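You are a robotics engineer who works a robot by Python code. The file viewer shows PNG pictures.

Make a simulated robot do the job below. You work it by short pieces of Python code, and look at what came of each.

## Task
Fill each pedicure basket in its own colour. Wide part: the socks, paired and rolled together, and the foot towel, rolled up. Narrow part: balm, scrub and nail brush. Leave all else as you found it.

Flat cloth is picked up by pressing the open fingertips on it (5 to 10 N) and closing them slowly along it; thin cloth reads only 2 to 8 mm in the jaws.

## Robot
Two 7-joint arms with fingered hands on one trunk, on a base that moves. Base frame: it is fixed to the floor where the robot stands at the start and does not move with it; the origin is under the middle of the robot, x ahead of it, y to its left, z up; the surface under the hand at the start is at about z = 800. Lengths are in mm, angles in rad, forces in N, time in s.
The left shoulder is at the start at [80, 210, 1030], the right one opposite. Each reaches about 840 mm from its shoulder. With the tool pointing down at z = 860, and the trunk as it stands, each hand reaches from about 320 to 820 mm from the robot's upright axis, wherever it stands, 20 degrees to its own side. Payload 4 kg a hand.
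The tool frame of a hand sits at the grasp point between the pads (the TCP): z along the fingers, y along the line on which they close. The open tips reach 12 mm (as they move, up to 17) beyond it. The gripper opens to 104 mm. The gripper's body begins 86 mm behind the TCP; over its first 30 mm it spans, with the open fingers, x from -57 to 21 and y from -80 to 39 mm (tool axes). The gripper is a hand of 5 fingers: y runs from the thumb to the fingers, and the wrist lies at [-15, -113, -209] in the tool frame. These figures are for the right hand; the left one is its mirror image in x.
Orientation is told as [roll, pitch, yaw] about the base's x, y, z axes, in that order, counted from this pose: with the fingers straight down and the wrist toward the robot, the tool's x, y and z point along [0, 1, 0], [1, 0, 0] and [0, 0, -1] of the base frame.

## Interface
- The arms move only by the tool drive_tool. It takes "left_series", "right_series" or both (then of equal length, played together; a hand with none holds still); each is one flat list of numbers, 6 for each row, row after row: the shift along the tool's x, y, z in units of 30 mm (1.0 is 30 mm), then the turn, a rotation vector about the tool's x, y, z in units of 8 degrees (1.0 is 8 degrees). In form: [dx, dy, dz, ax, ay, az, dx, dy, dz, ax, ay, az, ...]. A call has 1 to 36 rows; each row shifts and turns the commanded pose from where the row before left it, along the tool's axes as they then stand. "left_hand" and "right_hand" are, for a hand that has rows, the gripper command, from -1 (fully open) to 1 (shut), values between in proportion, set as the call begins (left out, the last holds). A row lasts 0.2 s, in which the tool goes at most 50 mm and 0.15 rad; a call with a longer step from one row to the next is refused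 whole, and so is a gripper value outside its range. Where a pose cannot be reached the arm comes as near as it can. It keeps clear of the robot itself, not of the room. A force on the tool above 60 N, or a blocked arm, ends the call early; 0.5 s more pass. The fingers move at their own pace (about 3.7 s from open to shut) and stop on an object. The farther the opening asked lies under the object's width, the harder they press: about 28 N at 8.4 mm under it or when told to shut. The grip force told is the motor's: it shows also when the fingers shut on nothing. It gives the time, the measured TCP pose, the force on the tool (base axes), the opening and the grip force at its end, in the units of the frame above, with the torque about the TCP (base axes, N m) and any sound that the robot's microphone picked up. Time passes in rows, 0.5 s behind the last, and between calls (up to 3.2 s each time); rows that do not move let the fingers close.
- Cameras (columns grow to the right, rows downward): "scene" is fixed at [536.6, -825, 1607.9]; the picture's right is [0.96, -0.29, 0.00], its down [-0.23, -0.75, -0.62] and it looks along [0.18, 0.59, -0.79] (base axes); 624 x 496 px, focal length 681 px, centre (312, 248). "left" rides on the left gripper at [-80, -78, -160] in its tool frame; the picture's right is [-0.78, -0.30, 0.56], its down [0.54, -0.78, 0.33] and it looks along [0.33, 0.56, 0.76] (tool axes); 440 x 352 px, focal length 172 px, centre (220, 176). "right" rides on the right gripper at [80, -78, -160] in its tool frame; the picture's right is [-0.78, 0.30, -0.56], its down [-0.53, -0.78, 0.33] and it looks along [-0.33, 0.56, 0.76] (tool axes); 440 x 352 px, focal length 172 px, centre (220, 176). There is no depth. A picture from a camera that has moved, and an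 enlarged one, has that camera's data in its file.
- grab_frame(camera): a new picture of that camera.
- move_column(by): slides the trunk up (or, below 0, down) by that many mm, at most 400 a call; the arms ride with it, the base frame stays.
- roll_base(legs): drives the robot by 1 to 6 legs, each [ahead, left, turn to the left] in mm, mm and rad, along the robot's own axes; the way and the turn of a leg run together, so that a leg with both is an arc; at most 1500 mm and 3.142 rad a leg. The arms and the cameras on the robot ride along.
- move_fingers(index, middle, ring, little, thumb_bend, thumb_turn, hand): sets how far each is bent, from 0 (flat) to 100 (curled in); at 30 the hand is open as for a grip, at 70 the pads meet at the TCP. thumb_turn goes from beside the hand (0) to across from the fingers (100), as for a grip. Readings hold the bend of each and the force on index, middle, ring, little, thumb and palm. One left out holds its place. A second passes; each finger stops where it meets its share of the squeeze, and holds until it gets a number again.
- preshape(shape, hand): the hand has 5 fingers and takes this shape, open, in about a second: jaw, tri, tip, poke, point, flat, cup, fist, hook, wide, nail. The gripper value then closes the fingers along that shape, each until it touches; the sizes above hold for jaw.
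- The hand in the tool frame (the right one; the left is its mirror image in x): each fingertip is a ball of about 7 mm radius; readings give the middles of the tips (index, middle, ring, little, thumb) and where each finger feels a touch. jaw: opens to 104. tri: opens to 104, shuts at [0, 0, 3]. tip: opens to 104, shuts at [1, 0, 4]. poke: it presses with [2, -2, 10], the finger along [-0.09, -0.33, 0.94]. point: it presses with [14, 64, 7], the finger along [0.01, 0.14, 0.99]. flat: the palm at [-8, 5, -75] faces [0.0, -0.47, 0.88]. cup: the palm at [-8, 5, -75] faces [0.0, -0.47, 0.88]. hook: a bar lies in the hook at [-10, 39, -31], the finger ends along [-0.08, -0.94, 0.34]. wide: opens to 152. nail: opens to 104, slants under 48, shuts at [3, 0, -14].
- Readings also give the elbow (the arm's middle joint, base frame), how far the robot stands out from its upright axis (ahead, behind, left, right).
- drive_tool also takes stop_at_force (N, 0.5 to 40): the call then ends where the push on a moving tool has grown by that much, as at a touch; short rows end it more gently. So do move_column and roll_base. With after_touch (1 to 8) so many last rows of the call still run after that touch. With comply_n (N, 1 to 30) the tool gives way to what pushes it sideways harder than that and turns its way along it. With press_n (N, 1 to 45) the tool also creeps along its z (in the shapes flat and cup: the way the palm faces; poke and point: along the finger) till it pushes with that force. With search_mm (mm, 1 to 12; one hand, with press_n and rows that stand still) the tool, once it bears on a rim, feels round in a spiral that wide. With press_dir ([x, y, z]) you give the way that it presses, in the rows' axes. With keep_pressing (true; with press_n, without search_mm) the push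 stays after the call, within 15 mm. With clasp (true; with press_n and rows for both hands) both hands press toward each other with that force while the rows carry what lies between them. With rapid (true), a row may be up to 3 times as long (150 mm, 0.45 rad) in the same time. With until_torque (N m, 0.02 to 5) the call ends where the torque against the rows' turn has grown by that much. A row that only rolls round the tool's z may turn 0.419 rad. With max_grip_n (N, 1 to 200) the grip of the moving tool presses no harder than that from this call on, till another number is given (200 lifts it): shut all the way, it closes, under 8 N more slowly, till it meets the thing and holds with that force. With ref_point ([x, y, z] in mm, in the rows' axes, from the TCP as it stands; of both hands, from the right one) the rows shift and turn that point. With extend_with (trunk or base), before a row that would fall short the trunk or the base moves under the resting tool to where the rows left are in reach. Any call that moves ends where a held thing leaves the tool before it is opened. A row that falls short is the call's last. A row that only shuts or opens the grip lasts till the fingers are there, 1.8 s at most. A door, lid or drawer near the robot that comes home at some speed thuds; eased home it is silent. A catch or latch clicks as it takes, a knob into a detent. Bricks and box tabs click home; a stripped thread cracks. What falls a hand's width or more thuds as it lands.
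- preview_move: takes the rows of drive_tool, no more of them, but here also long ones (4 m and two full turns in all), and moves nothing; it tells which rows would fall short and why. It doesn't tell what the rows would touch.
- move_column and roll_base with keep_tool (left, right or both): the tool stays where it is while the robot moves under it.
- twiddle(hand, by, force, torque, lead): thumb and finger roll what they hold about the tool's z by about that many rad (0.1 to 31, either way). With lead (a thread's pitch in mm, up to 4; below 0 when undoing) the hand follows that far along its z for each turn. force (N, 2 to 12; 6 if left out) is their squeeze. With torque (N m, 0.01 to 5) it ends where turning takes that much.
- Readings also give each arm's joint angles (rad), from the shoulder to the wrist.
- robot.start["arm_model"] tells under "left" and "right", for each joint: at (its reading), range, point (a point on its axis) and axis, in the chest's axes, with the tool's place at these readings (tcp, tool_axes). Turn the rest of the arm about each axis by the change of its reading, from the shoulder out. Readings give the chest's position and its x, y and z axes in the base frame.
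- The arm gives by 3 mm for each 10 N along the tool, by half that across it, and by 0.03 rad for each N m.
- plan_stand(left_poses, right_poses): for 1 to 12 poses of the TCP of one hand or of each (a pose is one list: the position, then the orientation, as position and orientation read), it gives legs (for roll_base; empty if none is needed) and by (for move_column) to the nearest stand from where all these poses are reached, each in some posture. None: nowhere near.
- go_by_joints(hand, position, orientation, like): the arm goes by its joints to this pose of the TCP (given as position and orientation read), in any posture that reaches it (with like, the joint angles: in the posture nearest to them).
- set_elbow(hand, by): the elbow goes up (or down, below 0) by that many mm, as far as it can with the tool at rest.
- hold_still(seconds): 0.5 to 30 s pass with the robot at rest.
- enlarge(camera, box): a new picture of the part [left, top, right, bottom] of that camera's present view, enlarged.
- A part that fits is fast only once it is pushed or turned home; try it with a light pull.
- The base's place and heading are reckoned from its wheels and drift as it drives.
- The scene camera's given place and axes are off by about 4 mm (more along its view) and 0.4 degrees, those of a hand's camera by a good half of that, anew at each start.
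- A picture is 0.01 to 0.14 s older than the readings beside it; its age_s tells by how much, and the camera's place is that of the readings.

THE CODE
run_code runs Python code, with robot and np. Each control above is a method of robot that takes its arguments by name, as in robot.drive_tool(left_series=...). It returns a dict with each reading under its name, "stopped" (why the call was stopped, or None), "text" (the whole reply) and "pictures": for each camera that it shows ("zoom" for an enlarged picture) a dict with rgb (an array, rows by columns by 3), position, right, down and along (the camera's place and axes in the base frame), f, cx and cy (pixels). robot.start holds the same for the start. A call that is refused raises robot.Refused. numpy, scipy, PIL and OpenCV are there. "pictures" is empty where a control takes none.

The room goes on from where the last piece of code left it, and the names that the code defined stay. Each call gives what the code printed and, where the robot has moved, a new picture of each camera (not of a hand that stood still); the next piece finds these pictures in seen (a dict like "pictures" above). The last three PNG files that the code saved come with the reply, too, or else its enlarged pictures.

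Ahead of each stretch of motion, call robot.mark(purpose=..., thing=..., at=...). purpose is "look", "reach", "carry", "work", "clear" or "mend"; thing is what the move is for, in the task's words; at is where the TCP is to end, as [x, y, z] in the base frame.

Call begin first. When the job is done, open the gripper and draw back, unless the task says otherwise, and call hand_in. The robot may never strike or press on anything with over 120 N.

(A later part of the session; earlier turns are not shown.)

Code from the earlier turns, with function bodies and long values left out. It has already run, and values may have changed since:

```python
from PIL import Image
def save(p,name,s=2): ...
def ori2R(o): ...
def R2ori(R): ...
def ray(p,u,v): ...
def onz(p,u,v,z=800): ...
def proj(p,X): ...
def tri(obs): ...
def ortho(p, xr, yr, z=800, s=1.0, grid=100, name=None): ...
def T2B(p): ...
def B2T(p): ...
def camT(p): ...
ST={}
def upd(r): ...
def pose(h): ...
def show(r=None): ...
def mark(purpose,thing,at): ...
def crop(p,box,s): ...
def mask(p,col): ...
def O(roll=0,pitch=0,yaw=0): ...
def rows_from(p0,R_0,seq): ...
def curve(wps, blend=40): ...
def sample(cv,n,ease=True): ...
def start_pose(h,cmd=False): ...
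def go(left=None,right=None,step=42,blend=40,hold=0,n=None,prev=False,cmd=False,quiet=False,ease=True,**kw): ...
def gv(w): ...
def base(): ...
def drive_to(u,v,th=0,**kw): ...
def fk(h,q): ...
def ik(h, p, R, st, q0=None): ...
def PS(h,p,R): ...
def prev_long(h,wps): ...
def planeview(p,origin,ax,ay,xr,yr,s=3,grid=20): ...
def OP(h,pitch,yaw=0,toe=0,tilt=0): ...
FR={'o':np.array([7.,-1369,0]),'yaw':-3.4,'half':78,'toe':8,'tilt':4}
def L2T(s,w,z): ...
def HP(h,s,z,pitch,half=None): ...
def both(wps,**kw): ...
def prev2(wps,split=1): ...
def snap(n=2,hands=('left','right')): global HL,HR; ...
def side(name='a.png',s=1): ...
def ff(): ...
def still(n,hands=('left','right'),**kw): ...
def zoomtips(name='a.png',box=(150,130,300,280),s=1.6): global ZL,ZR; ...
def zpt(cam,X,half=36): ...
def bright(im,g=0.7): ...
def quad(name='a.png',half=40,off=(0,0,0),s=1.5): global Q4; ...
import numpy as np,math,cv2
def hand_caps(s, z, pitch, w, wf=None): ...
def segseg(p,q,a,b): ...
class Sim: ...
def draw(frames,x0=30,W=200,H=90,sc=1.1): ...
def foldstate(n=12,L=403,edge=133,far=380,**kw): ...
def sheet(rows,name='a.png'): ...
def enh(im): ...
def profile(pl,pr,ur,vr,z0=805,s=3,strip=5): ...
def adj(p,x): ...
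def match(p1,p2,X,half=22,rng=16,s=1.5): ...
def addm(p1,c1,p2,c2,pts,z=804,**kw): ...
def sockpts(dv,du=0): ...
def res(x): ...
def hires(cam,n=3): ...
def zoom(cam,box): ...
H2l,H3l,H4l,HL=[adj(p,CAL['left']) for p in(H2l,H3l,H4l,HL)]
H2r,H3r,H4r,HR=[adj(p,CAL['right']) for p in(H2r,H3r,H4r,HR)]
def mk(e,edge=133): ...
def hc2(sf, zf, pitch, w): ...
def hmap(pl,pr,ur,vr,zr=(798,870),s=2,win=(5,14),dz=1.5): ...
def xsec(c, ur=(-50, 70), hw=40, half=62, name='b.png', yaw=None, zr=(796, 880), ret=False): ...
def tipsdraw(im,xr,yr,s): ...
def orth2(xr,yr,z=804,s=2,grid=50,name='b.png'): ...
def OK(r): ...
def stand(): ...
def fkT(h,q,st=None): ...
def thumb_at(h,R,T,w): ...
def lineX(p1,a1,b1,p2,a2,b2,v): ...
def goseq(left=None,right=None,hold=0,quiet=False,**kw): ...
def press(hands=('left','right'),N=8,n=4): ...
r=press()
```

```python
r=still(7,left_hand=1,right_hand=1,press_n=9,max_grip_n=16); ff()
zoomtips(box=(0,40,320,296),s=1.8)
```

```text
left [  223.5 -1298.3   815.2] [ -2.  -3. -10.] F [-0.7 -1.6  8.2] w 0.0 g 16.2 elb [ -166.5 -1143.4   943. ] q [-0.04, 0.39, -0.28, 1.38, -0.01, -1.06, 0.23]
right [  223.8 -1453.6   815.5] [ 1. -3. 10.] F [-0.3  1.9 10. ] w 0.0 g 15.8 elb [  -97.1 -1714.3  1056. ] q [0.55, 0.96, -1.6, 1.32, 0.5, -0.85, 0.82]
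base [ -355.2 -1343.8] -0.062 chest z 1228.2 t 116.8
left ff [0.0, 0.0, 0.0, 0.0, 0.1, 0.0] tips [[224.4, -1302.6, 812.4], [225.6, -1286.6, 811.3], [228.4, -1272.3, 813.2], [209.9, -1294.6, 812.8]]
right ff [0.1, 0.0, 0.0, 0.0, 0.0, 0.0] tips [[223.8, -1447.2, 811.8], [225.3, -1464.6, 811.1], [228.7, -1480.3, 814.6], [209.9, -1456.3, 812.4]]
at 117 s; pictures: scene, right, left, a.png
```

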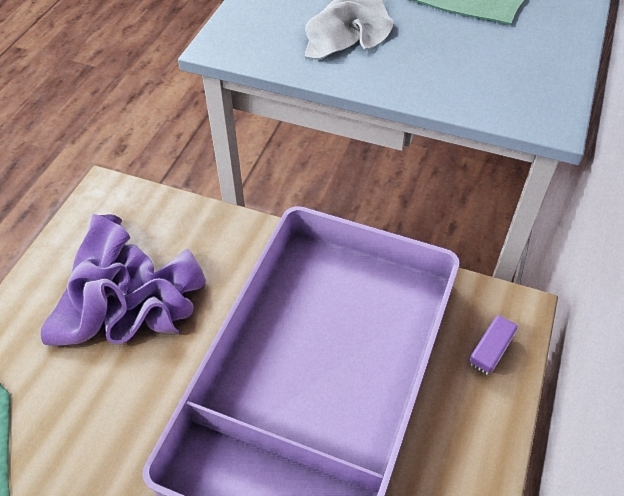

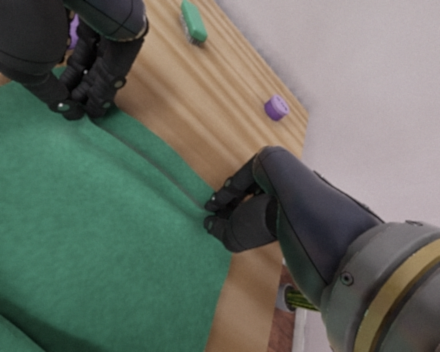

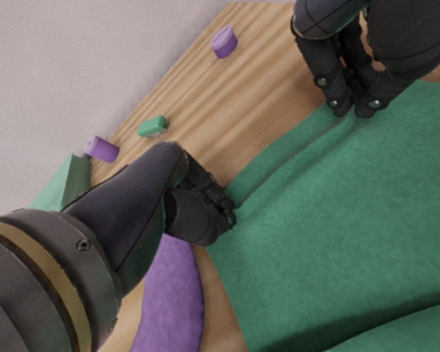

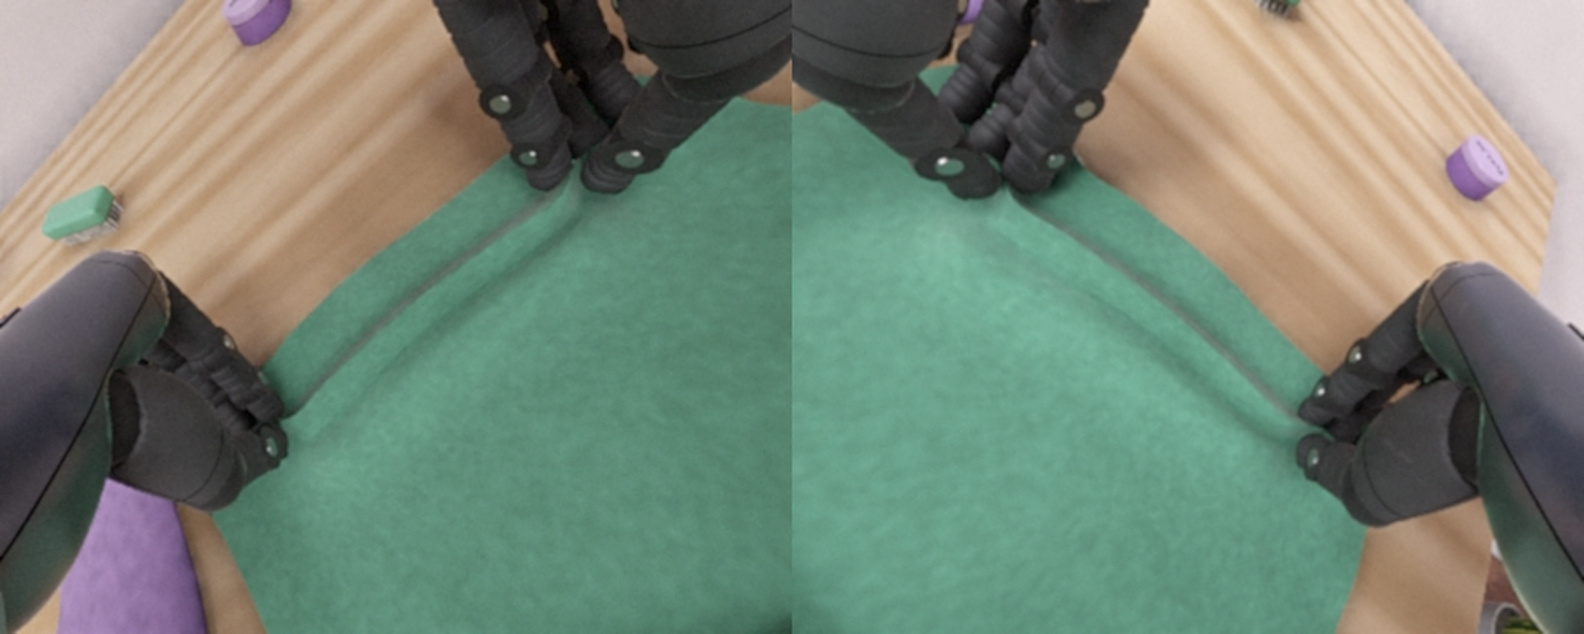

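```python
wp=[(235,900,-3),(300,1060,-5),(385,1180,-8)]
r=both(wp,step=35,prev=True)
if 'every row' in r['text']:
    mark('mend','green foot towel',HP('right',*wp[-1])[0])
    r=both(wp,step=35,hold=2)
    snap(2); side()
```

```text
14 rows: every row is in reach
left fingertips at the last pose, as now bent (base frame): [[-40.0, -1225.0, 1170.0], [-29.0, -1213.0, 1170.0], [-18.0, -1203.0, 1172.0], [-7.0, -1192.0, 1185.0], [-46.0, -1210.0, 1169.0]]
right fingertips at the last pose, as now bent (base frame): [[-131.0, -1346.0, 1172.0], [-141.0, -1360.0, 1172.0], [-148.0, -1375.0, 1176.0], [-155.0, -1389.0, 1189.0], [-149.0, -1344.0, 1172.0]]
left [  386.6 -1294.1  1173.8] [ -1.  -8. -10.] F [-1.3 -4.1 -1. ] w 0.0 g 16.0 elb [   30.4 -1179.8  1172. ] q [-0.09, 1.44, -0.17, 0.79, 0.13, -1.44, 0.11]
right [  385.3 -1453.9  1177.4] [ 1. -8. 10.] F [ 0.6  5.2 -1.5] w 0.0 g 16.1 elb [    2.6 -1632.3  1260. ] q [0.13, 1.7, -1.13, 0.66, 1.1, -1.18, 0.27]
base [ -355.2 -1343.8] -0.062 chest z 1230.1 t 120.4
at 123 s; pictures: scene, right, left, a.png
```

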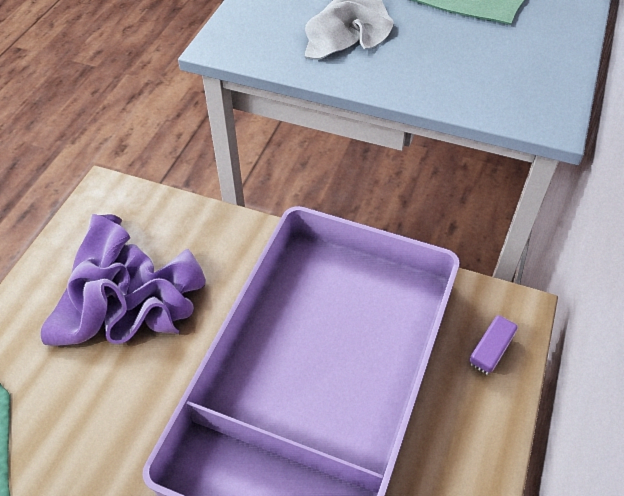

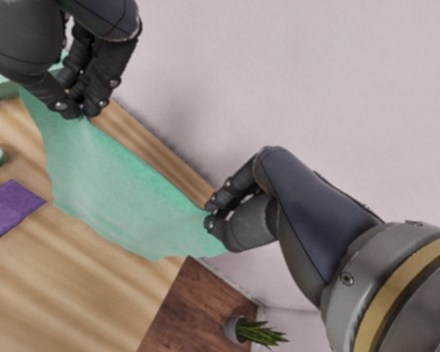

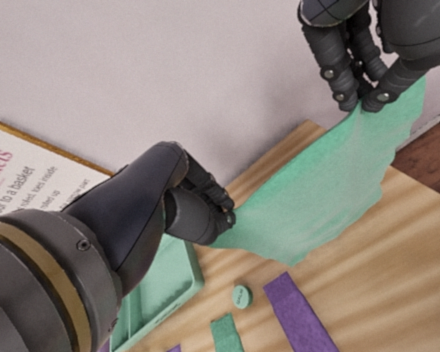

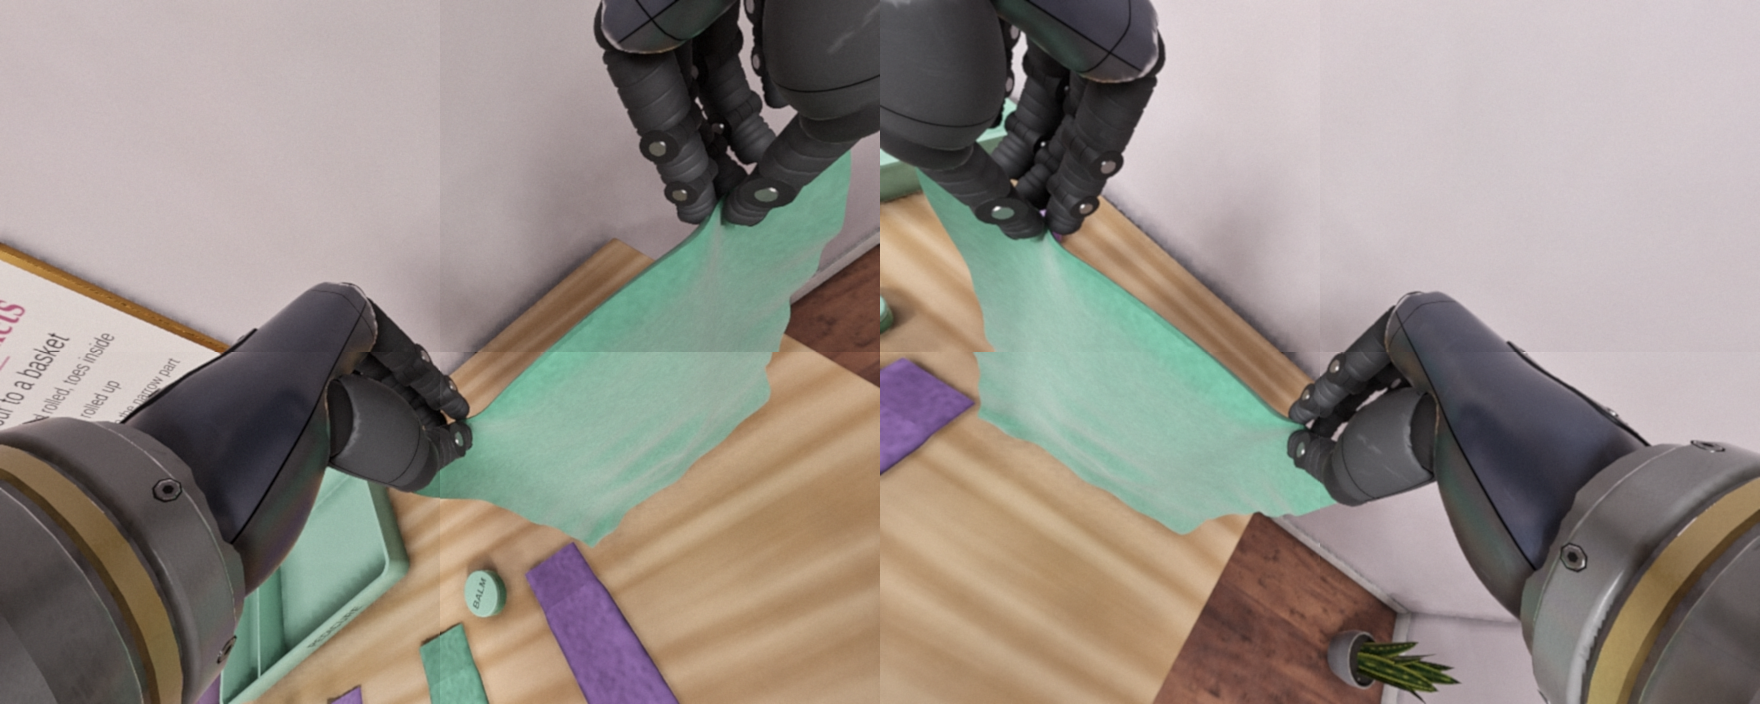

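```python
a=zpt('left',[385,-1375,815],55);b=zpt('right',[385,-1375,815],55)
Image.fromarray(cv2.resize(np.hstack([a['rgb'],b['rgb']]),None,fx=2,fy=2,interpolation=cv2.INTER_CUBIC)).save('a.png')
print(tri([(HL,592,545),(HR,96,412)]),tri([(HL,770,398),(HR,303,534)]))
```

```text
(array([  343.6, -1267.6,   914.9]), [3.3530725254295395, 3.3530725254295075]) (array([  371.2, -1500.5,   850.3]), [2.8823818215440613, 2.8823818215441652])
at 125 s; pictures: a.png
```

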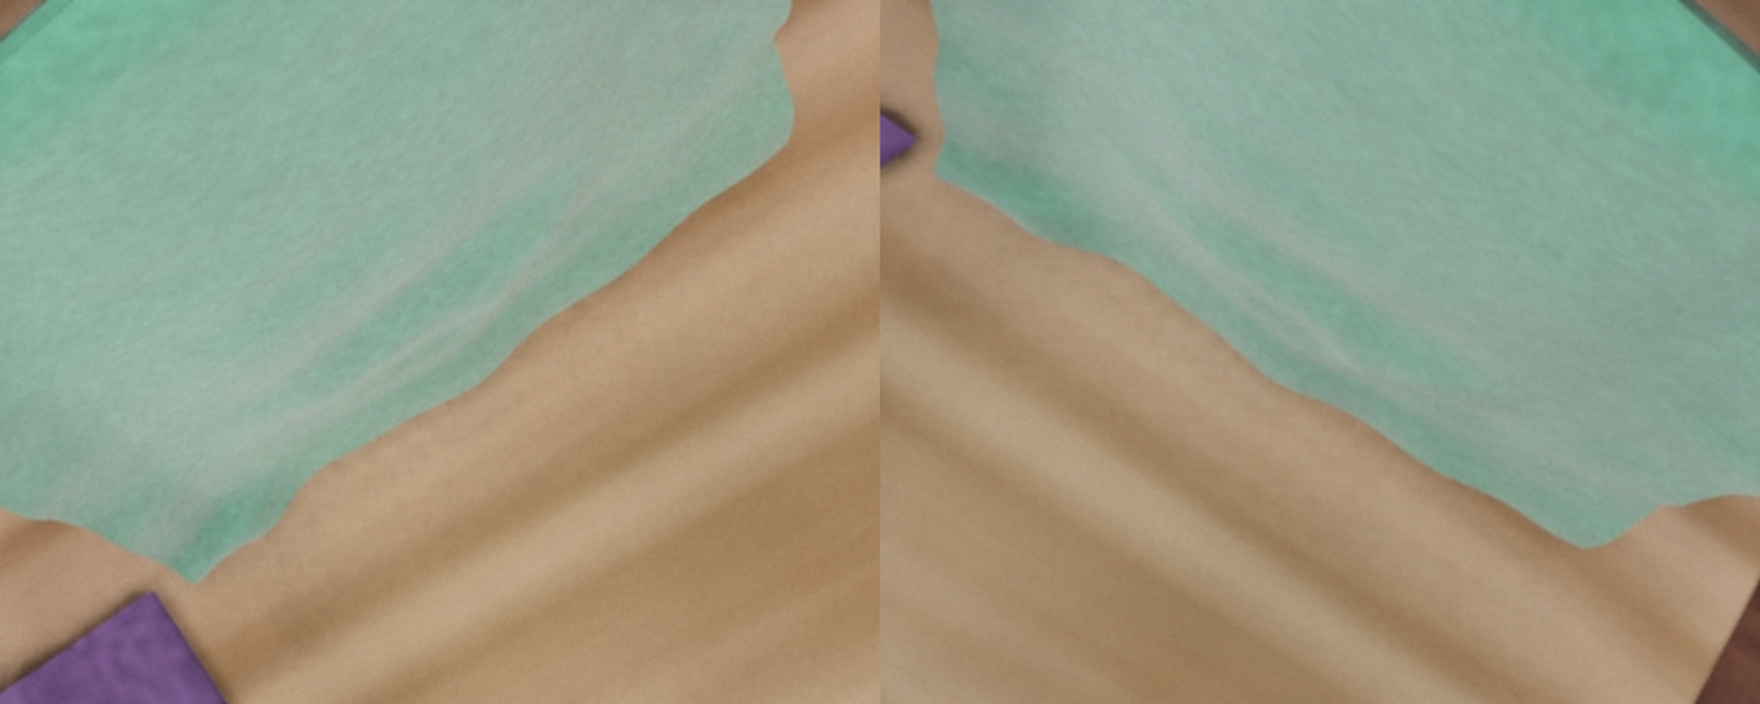

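```python
c1=tri([(a,195/2,580/2),(b,57/2,177/2)]);c2=tri([(a,790/2,140/2),(b,708/2,548/2)]);print(c1,c2)
zb=float(np.clip(min(c1[0][2],c2[0][2]),805,850));zt_=1176-(zb-800)
wp=[(375,zt_-6,-8),(305,zt_-18,-6),(140,995,-3),(30,875,0),(-14,850,0)]
r=both(wp,step=30,prev=True)
if 'every row' in r['text']:
    mark('mend','green foot towel',HP('right',*wp[-1])[0])
    r=both(wp,step=30,blend=30)
    snap(3); orth2((-60,420),(-1560,-1200),z=805,s=1.5,grid=50)
```

```text
(array([  360.2, -1251.2,   843.1]), [0.2305033151735477, 0.23050331517372075]) (array([  375.7, -1505.6,   829.7]), [0.6380319444544342, 0.6380319444544698])
19 rows: every row is in reach
left fingertips at the last pose, as now bent (base frame): [[-361.0, -985.0, 845.0], [-350.0, -973.0, 846.0], [-339.0, -963.0, 848.0], [-327.0, -954.0, 860.0], [-367.0, -971.0, 847.0]]
right fingertips at the last pose, as now bent (base frame): [[-451.0, -1109.0, 843.0], [-461.0, -1124.0, 842.0], [-467.0, -1138.0, 846.0], [-473.0, -1154.0, 858.0], [-467.0, -1108.0, 845.0]]
left [  -13.7 -1294.6   850.4] [ -2.  -0. -10.] F [-0.4 -3.3  0.3] w 0.0 g 16.0 elb [ -363.6 -1108.3   948. ] q [-0.15, -0.3, -0.39, 2.16, -0.33, -1.26, 0.39]
right [  -11.2 -1456.2   847.4] [ 2. -1. 10.] F [-0.4  6.3  0. ] w 0.0 g 15.6 elb [ -200.5 -1786.5  1056. ] q [1.08, 0.92, -2.21, 2.16, 0.09, -1.22, 1.24]
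base [ -355.2 -1343.8] -0.062 chest z 1229.2 t 129.5
at 130 s; pictures: scene, right, left, b.png
```

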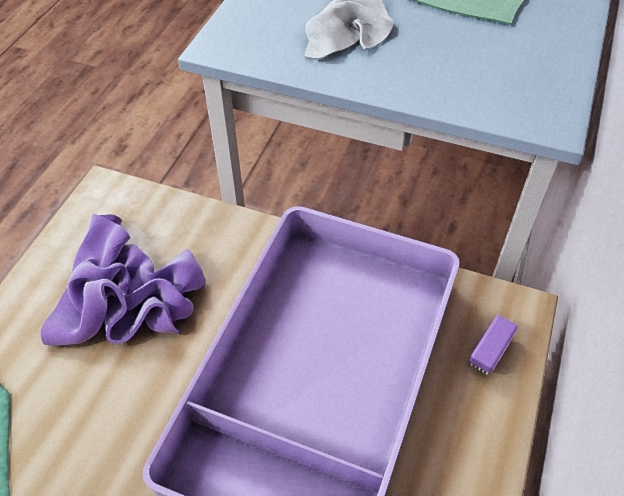

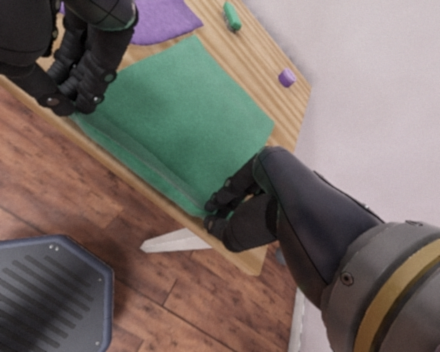

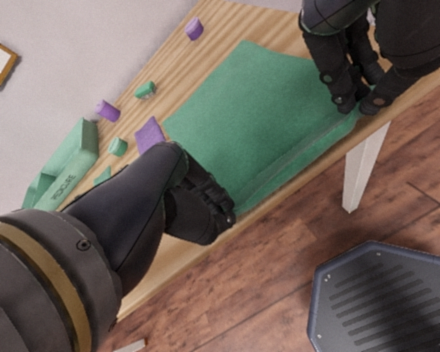

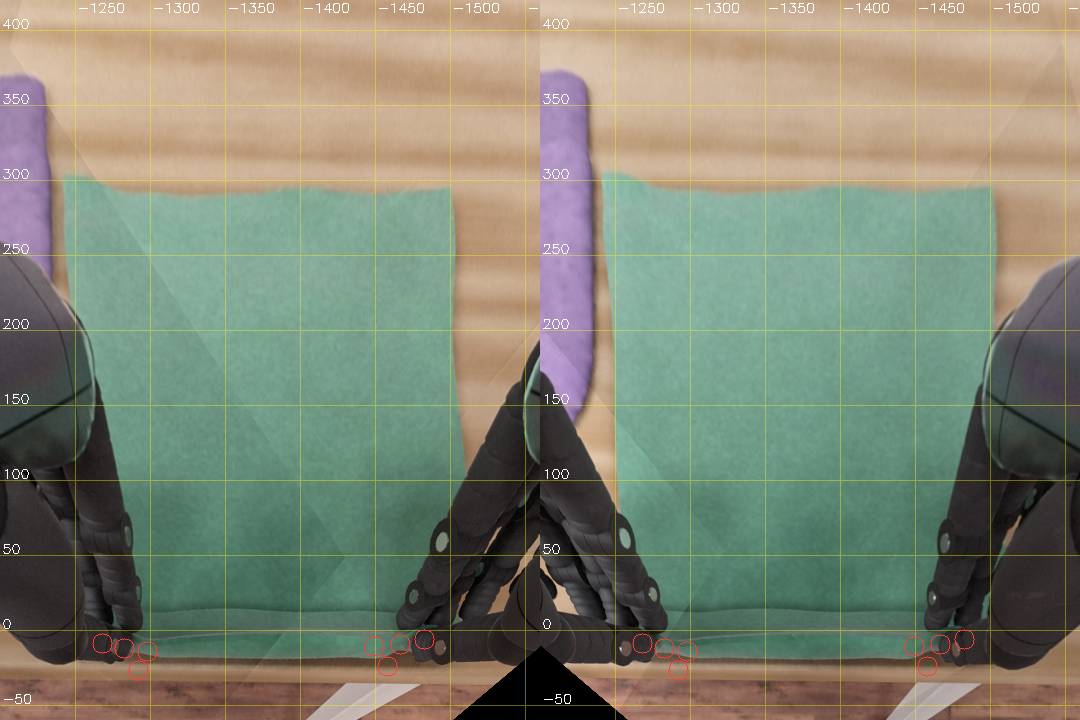

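```python
a=zpt('right',[280,-1260,805],37);b=zpt('left',[280,-1490,805],37)
Image.fromarray(cv2.resize(np.hstack([a['rgb'],b['rgb']]),None,fx=1.6,fy=1.6,interpolation=cv2.INTER_CUBIC)).save('a.png')
xsec([250,-1375,805],ur=(-60,60),hw=70,half=45,name='c.png',zr=(786,836))
xsec([10,-1375,825],ur=(-40,80),hw=40,name='b.png',zr=(796,860))
```

```text
at 130 s; pictures: a.png, c.png, b.png
```

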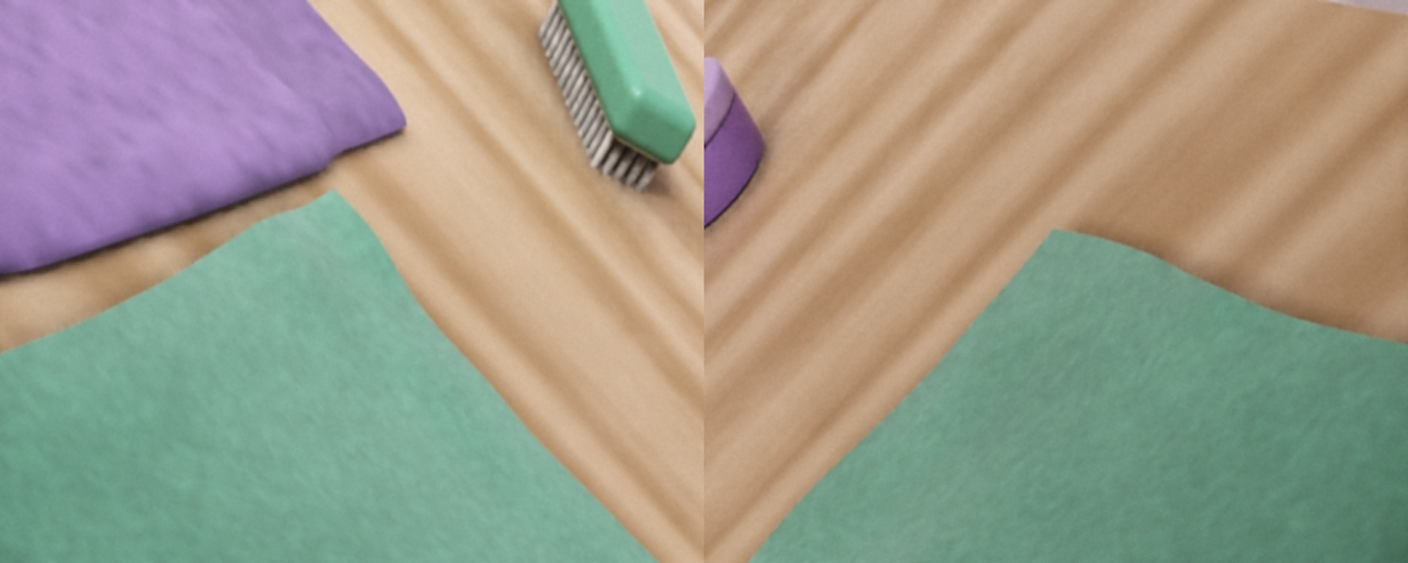

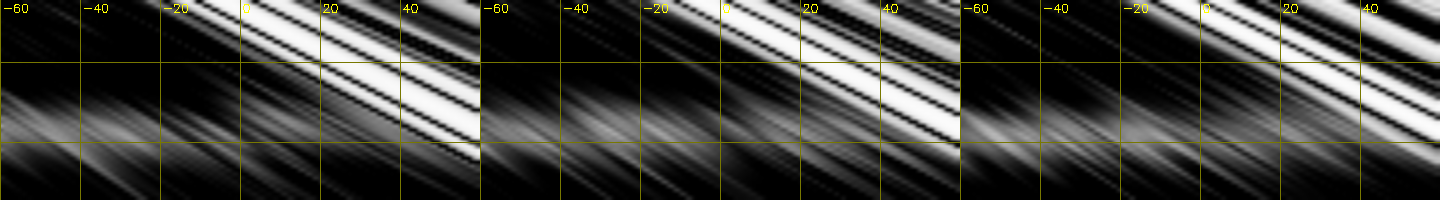

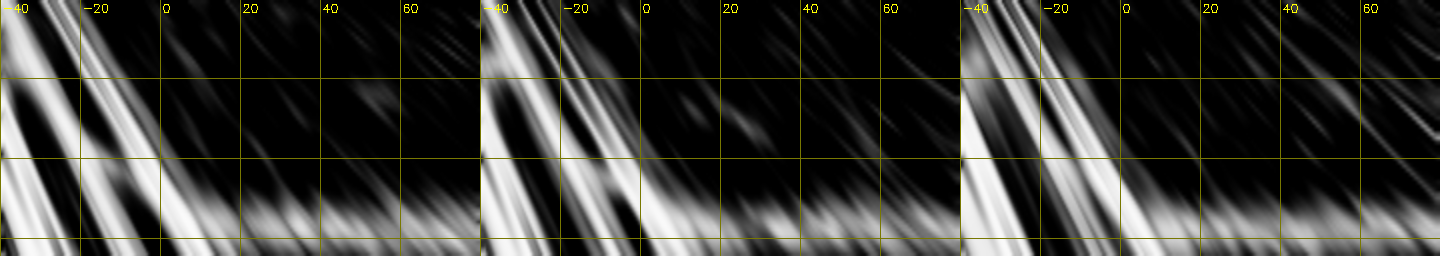

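```python
mark('work','green foot towel',HP('right',60,829,22)[0])
OK(both([(6,858,5),(28,856,14),(50,843,20),(60,829,22)],step=16,blend=8,quiet=True))
OK(both([(61,832,22)],n=1,hold=3,left_hand=gv(30),right_hand=gv(30),quiet=True))
r=both([(66,850,18),(45,866,5)],step=22,blend=10,left_hand=gv(56),right_hand=gv(56))
zoomtips(box=(0,40,320,296),s=1.8)
snap(3); orth2((-40,320),(-1540,-1210),z=812,s=1.6,grid=50)
xsec([40,-1375,815],ur=(-55,65),hw=45,name='c.png',zr=(796,856))
```

```text
left [   44.7 -1294.5   866.2] [ -3.   5. -10.] F [-0.7  1.  -0.5] w 54.4 g 0.0 elb [ -273.8 -1129.9   929. ] q [-0.08, 0.02, -0.35, 2.03, -0.12, -1.49, 0.3]
right [   44.9 -1454.5   866.1] [ 3.  5. 10.] F [-0.1  1.1  1.5] w 55.0 g 0.1 elb [ -156.7 -1775.   1068. ] q [0.89, 0.98, -1.87, 2.01, 0.46, -1.24, 1.06]
base [ -355.2 -1343.8] -0.062 chest z 1229.1 t 134.7
at 135 s; pictures: scene, right, left, a.png, b.png, c.png
```

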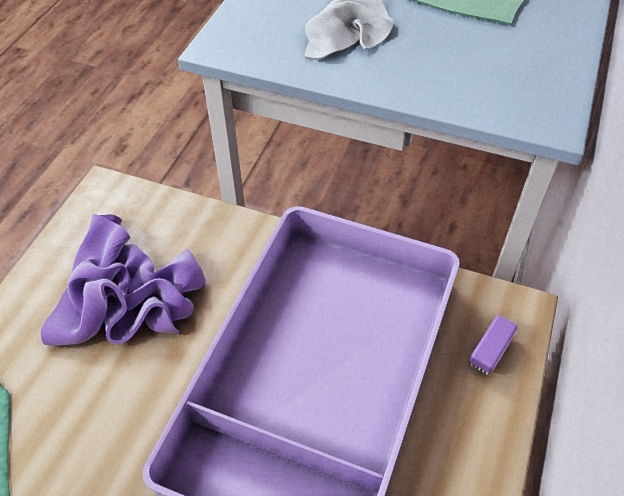

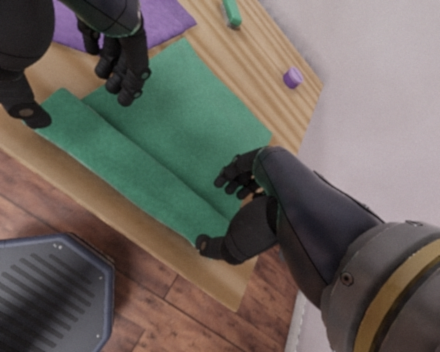

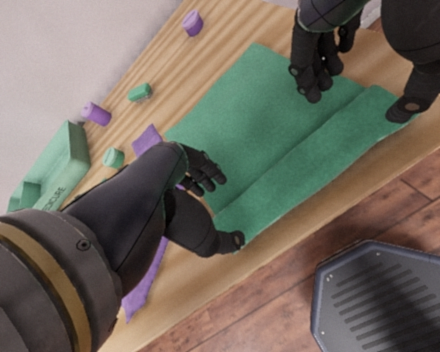

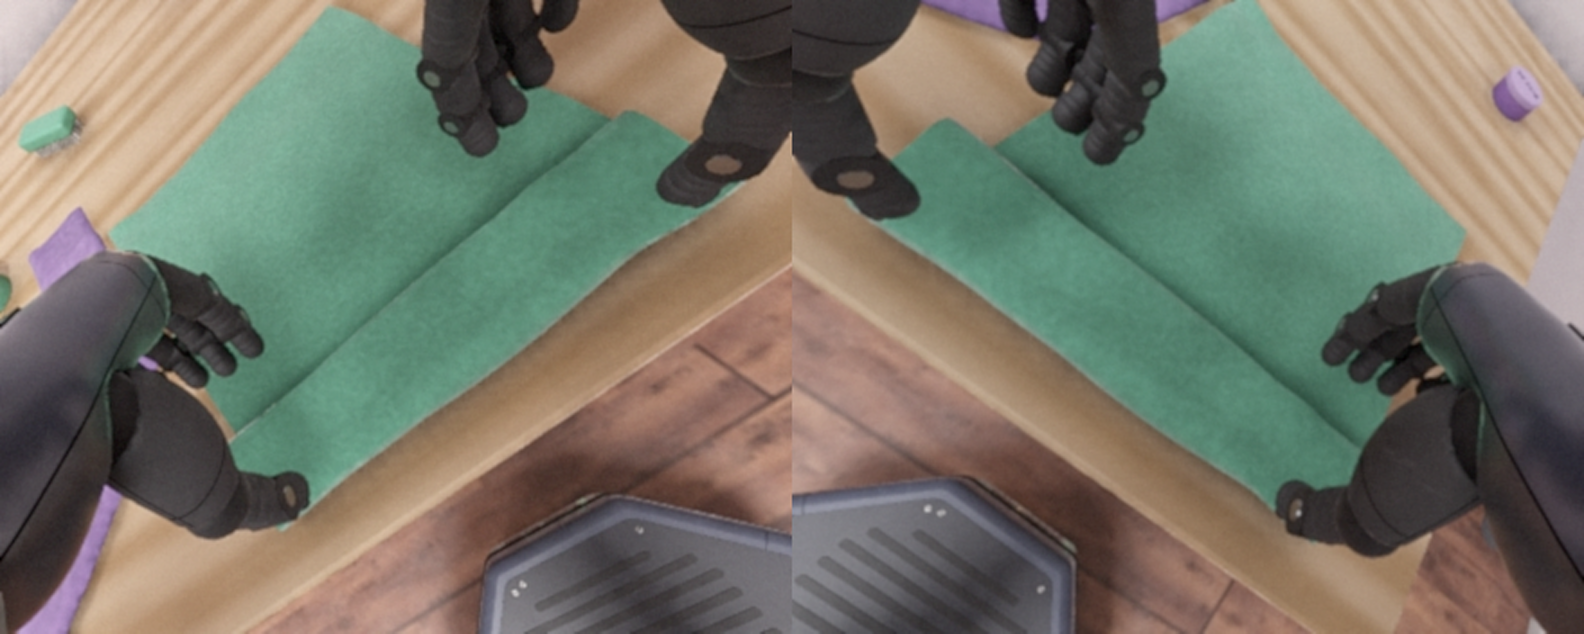

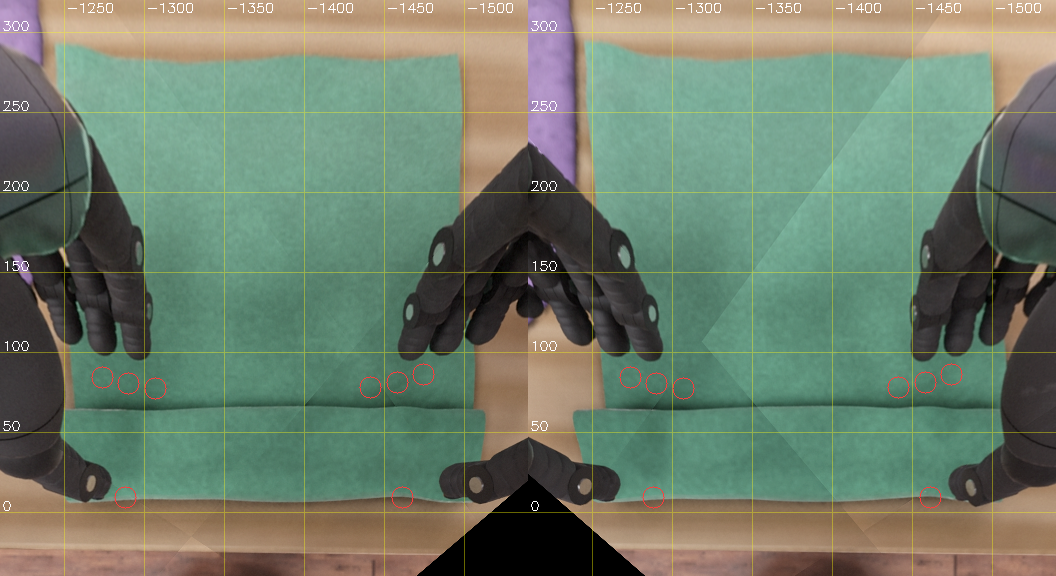

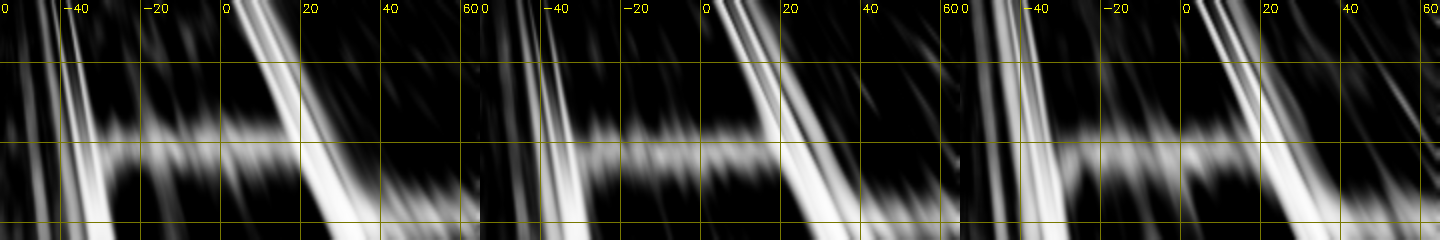

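```python
mark('work','green foot towel',HP('right',16,818,-16)[0])
OK(both([(14,846,-14),(15,820,-16)],step=22,blend=8,hold=2,left_hand=gv(25),right_hand=gv(25),quiet=True))
r=press(N=4,n=3); ff()
r=still(6,left_hand=1,right_hand=1,press_n=4,max_grip_n=16); ff()
quad(half=44)
```

```text
left ff [0.0, 0.1, 0.0, 0.0, 1.4, 0.1] tips [[34.3, -1304.4, 819.3], [37.1, -1288.5, 819.2], [40.2, -1272.7, 822.5], [-2.5, -1290.5, 810.3]]
right ff [0.0, 0.0, 0.1, 0.0, 1.1, 0.1] tips [[33.0, -1446.1, 820.2], [36.2, -1463.0, 820.1], [39.0, -1478.8, 824.3], [-2.8, -1459.0, 810.0]]
left [   15.9 -1296.4   819.3] [  1. -16. -10.] F [-0.6 -1.   4.4] w 0.0 g 16.3 elb [ -407.6 -1106.2   967. ] q [-0.1, -0.46, -0.4, 2.01, -0.6, -0.74, 0.53]
right [   14.6 -1455.6   819.9] [ -1. -16.  10.] F [0.  3.1 4.2] w 0.0 g 16.0 elb [ -228.5 -1782.4  1037. ] q [1.2, 0.83, -2.46, 2.03, -0.45, -1.06, 1.44]
base [ -355.2 -1343.8] -0.062 chest z 1228.1 t 140.4
left ff [0.0, 0.0, 0.0, 0.0, 0.1, 0.0] tips [[23.2, -1302.8, 816.2], [21.5, -1286.8, 818.2], [21.7, -1268.3, 819.5], [7.6, -1294.3, 812.1]]
right ff [0.1, 0.0, 0.1, 0.0, 0.0, 0.1] tips [[21.5, -1446.3, 816.9], [22.8, -1464.5, 816.8], [19.6, -1484.0, 820.1], [8.4, -1457.2, 813.7]]
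at 140 s; pictures: scene, right, left, a.png
```

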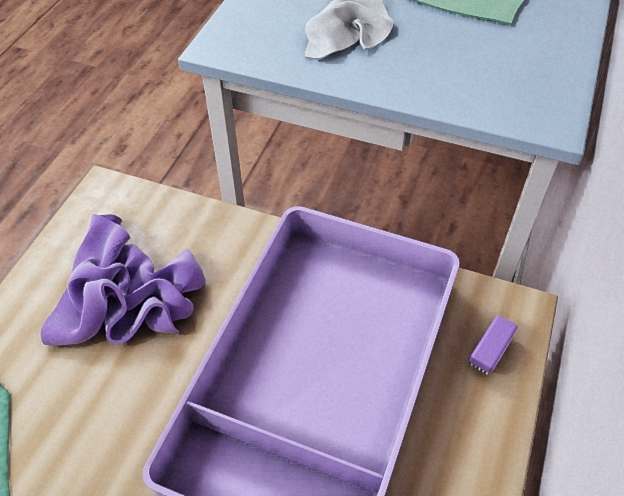

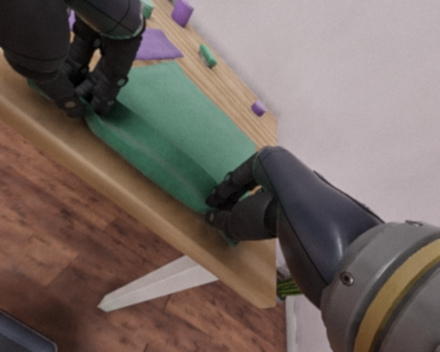

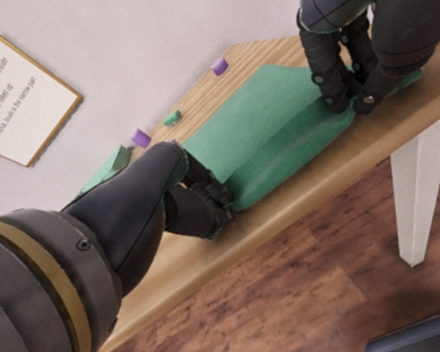

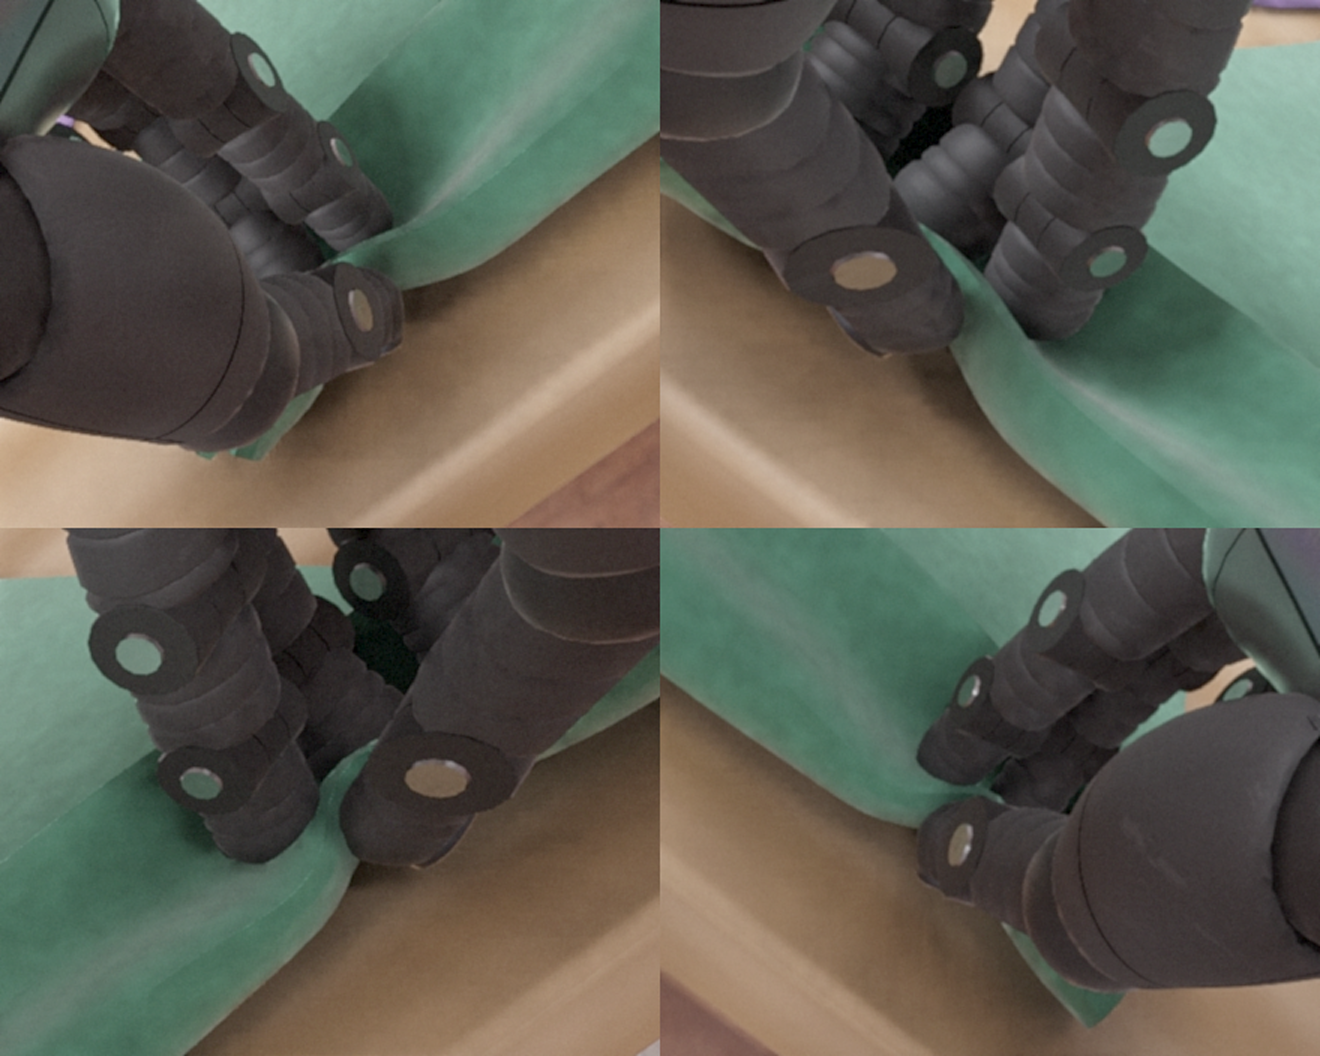

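```python
mark('work','green foot towel',HP('right',96,836,24)[0])
OK(both([(22,846,-6),(48,862,8),(80,854,20),(96,836,24)],step=20,blend=12,quiet=True))
OK(both([(97,839,24)],n=1,hold=3,left_hand=gv(30),right_hand=gv(30),quiet=True))
r=both([(100,856,18),(70,868,0)],step=24,blend=10,left_hand=gv(32),right_hand=gv(32))
def look(c,ur=(-40,320),z=814):
    zoomtips(box=(0,40,320,296),s=1.5)
    snap(3); orth2(ur,(FR['o'][1]-165,FR['o'][1]+165),z=z,s=1.5,grid=50)
    xsec(L2T(c,0,815),ur=(-55,65),hw=45,name='c.png',zr=(796,860))
look(85)
```

```text
left [   69.9 -1295.7   868.5] [ -2.   0. -10.] F [-1.3  1.2  0.1] w 32.3 g 0.1 elb [ -270.2 -1129.7   928. ] q [-0.04, 0.03, -0.38, 2.0, -0.15, -1.4, 0.3]
right [   69.6 -1454.9   868.3] [ 2.  0. 10.] F [0.6 1.5 0.8] w 33.4 g 0.0 elb [ -156.5 -1773.6  1066. ] q [0.89, 0.98, -1.87, 1.98, 0.38, -1.18, 1.06]
base [ -355.2 -1343.8] -0.062 chest z 1228.8 t 146.9
at 147 s; pictures: scene, right, left, a.png, b.png, c.png
```

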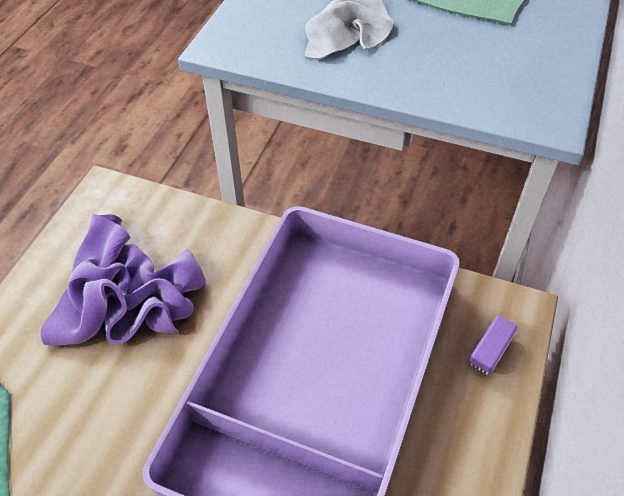

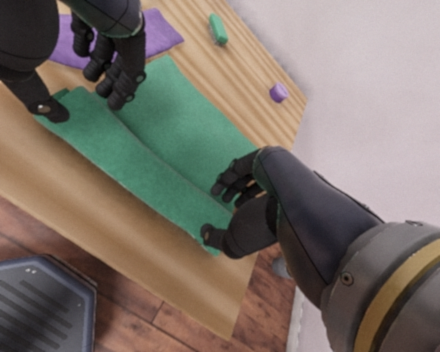

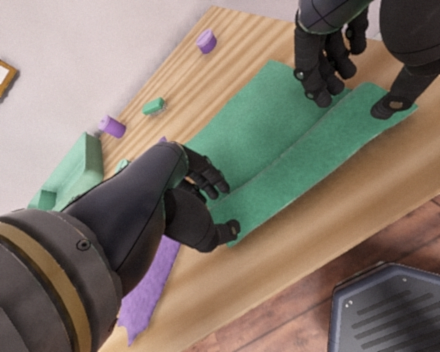

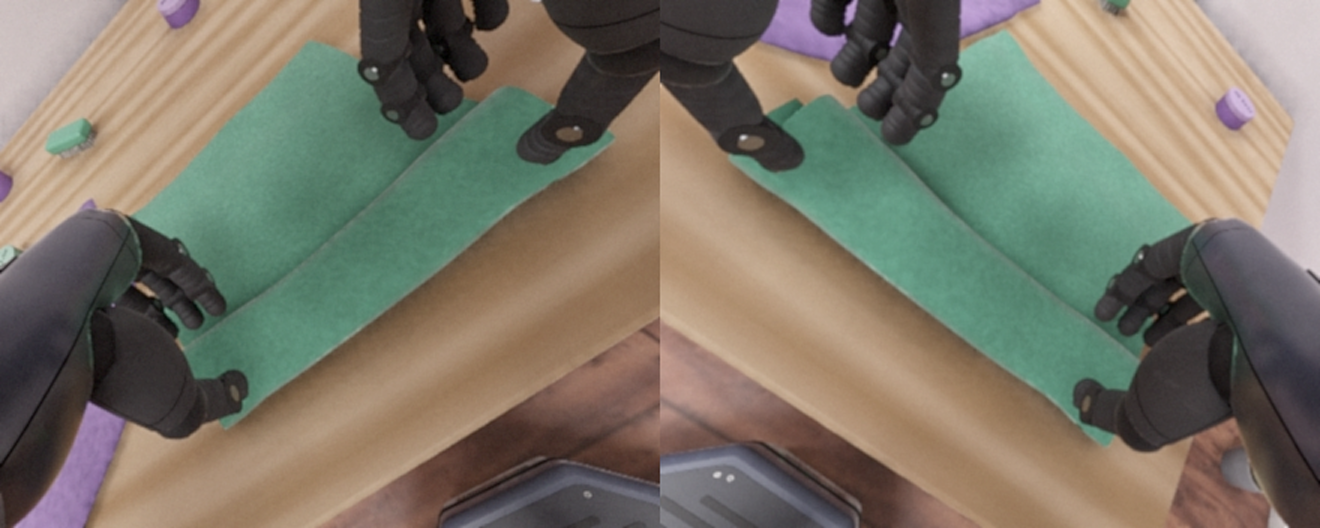

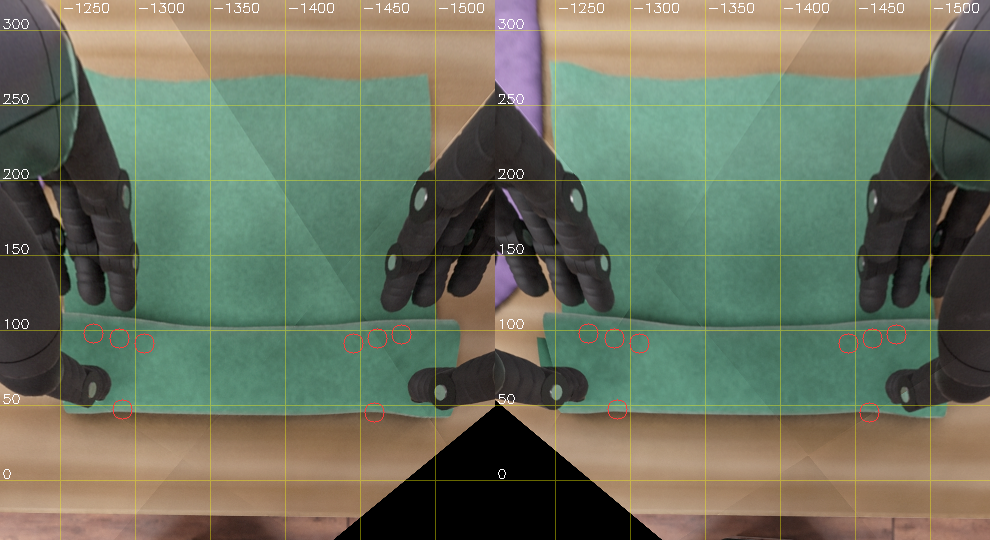

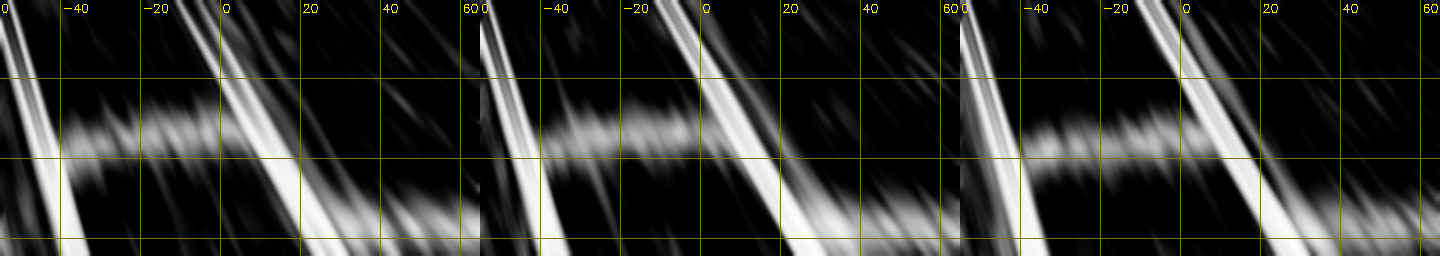

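```python
def chk(fn,*a,**k):
    import io,contextlib
    with contextlib.redirect_stdout(io.StringIO()): r=fn(*a,prev=True,**k)
    if 'every row' not in r['text']:
        print('\n'.join(l[:230] for l in r['text'].split('\n') if 'fingertips' not in l)); raise SystemExit('not in reach')
def grab_rear(ur,layers,w=28,N=4,zup=862):
    zf=800+4.4*layers+7; pt=-np.degrees(np.arcsin((zf-810.3)/(w+15)))-1.5; a=np.radians(-pt)
    s=ur-11+(w/2+8)*np.cos(a)-3*np.sin(a); z=810.3+(w/2+8)*np.sin(a)+3*np.cos(a)
    wp=[(s-2,min(zup,z+26),pt+2),(s,z+1.5,pt)]; chk(both,wp,step=22,blend=8)
    mark('work',THING,HP('right',s,z,pt)[0])
    OK(both(wp,step=22,blend=8,hold=1,left_hand=gv(w),right_hand=gv(w),quiet=True))
    press(N=N,n=3); ff()
    r=still(6,left_hand=1,right_hand=1,press_n=N,max_grip_n=16); ff(); return s,z,pt
THING='green foot towel'
G=grab_rear(43,4); print(G)
quad(half=44,s=1.1)
```

```text
left ff [0.1, 0.0, 0.0, 0.1, 1.8, 0.0] tips [[71.6, -1304.5, 822.5], [74.6, -1287.6, 823.7], [77.0, -1271.0, 826.9], [33.3, -1291.3, 809.5]]
right ff [0.1, 0.0, 0.0, 0.1, 5.7, 0.0] tips [[72.5, -1445.1, 823.9], [74.7, -1460.5, 824.9], [75.6, -1478.9, 828.1], [33.6, -1459.2, 810.0]]
left [   52.  -1295.8   820.5] [  2. -21. -11.] F [-1.4 -1.6  3.8] w 0.0 g 16.0 elb [ -391.  -1115.1   958. ] q [-0.06, -0.39, -0.4, 1.93, -0.63, -0.64, 0.54]
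right [   52.3 -1452.9   819.7] [ -2. -21.  11.] F [1.  4.3 4.5] w 0.0 g 15.4 elb [ -231.9 -1771.2  1024. ] q [1.19, 0.77, -2.38, 1.93, -0.53, -0.98, 1.43]
base [ -355.2 -1343.8] -0.062 chest z 1228.8 t 153.2
left ff [0.0, 0.0, 0.0, 0.0, 0.0, 0.1] tips [[58.3, -1302.4, 818.4], [60.1, -1285.6, 818.8], [57.6, -1268.1, 820.8], [44.3, -1293.8, 814.5]]
right ff [0.1, 0.1, 0.0, 0.1, 0.0, 0.0] tips [[59.7, -1449.5, 817.2], [62.7, -1461.8, 818.8], [59.6, -1480.9, 819.8], [47.1, -1454.9, 814.9]]
(np.float64(51.47779937717549), np.float64(820.9590492738565), np.float64(-20.924117899835743))
at 153 s; pictures: scene, right, left, a.png
```

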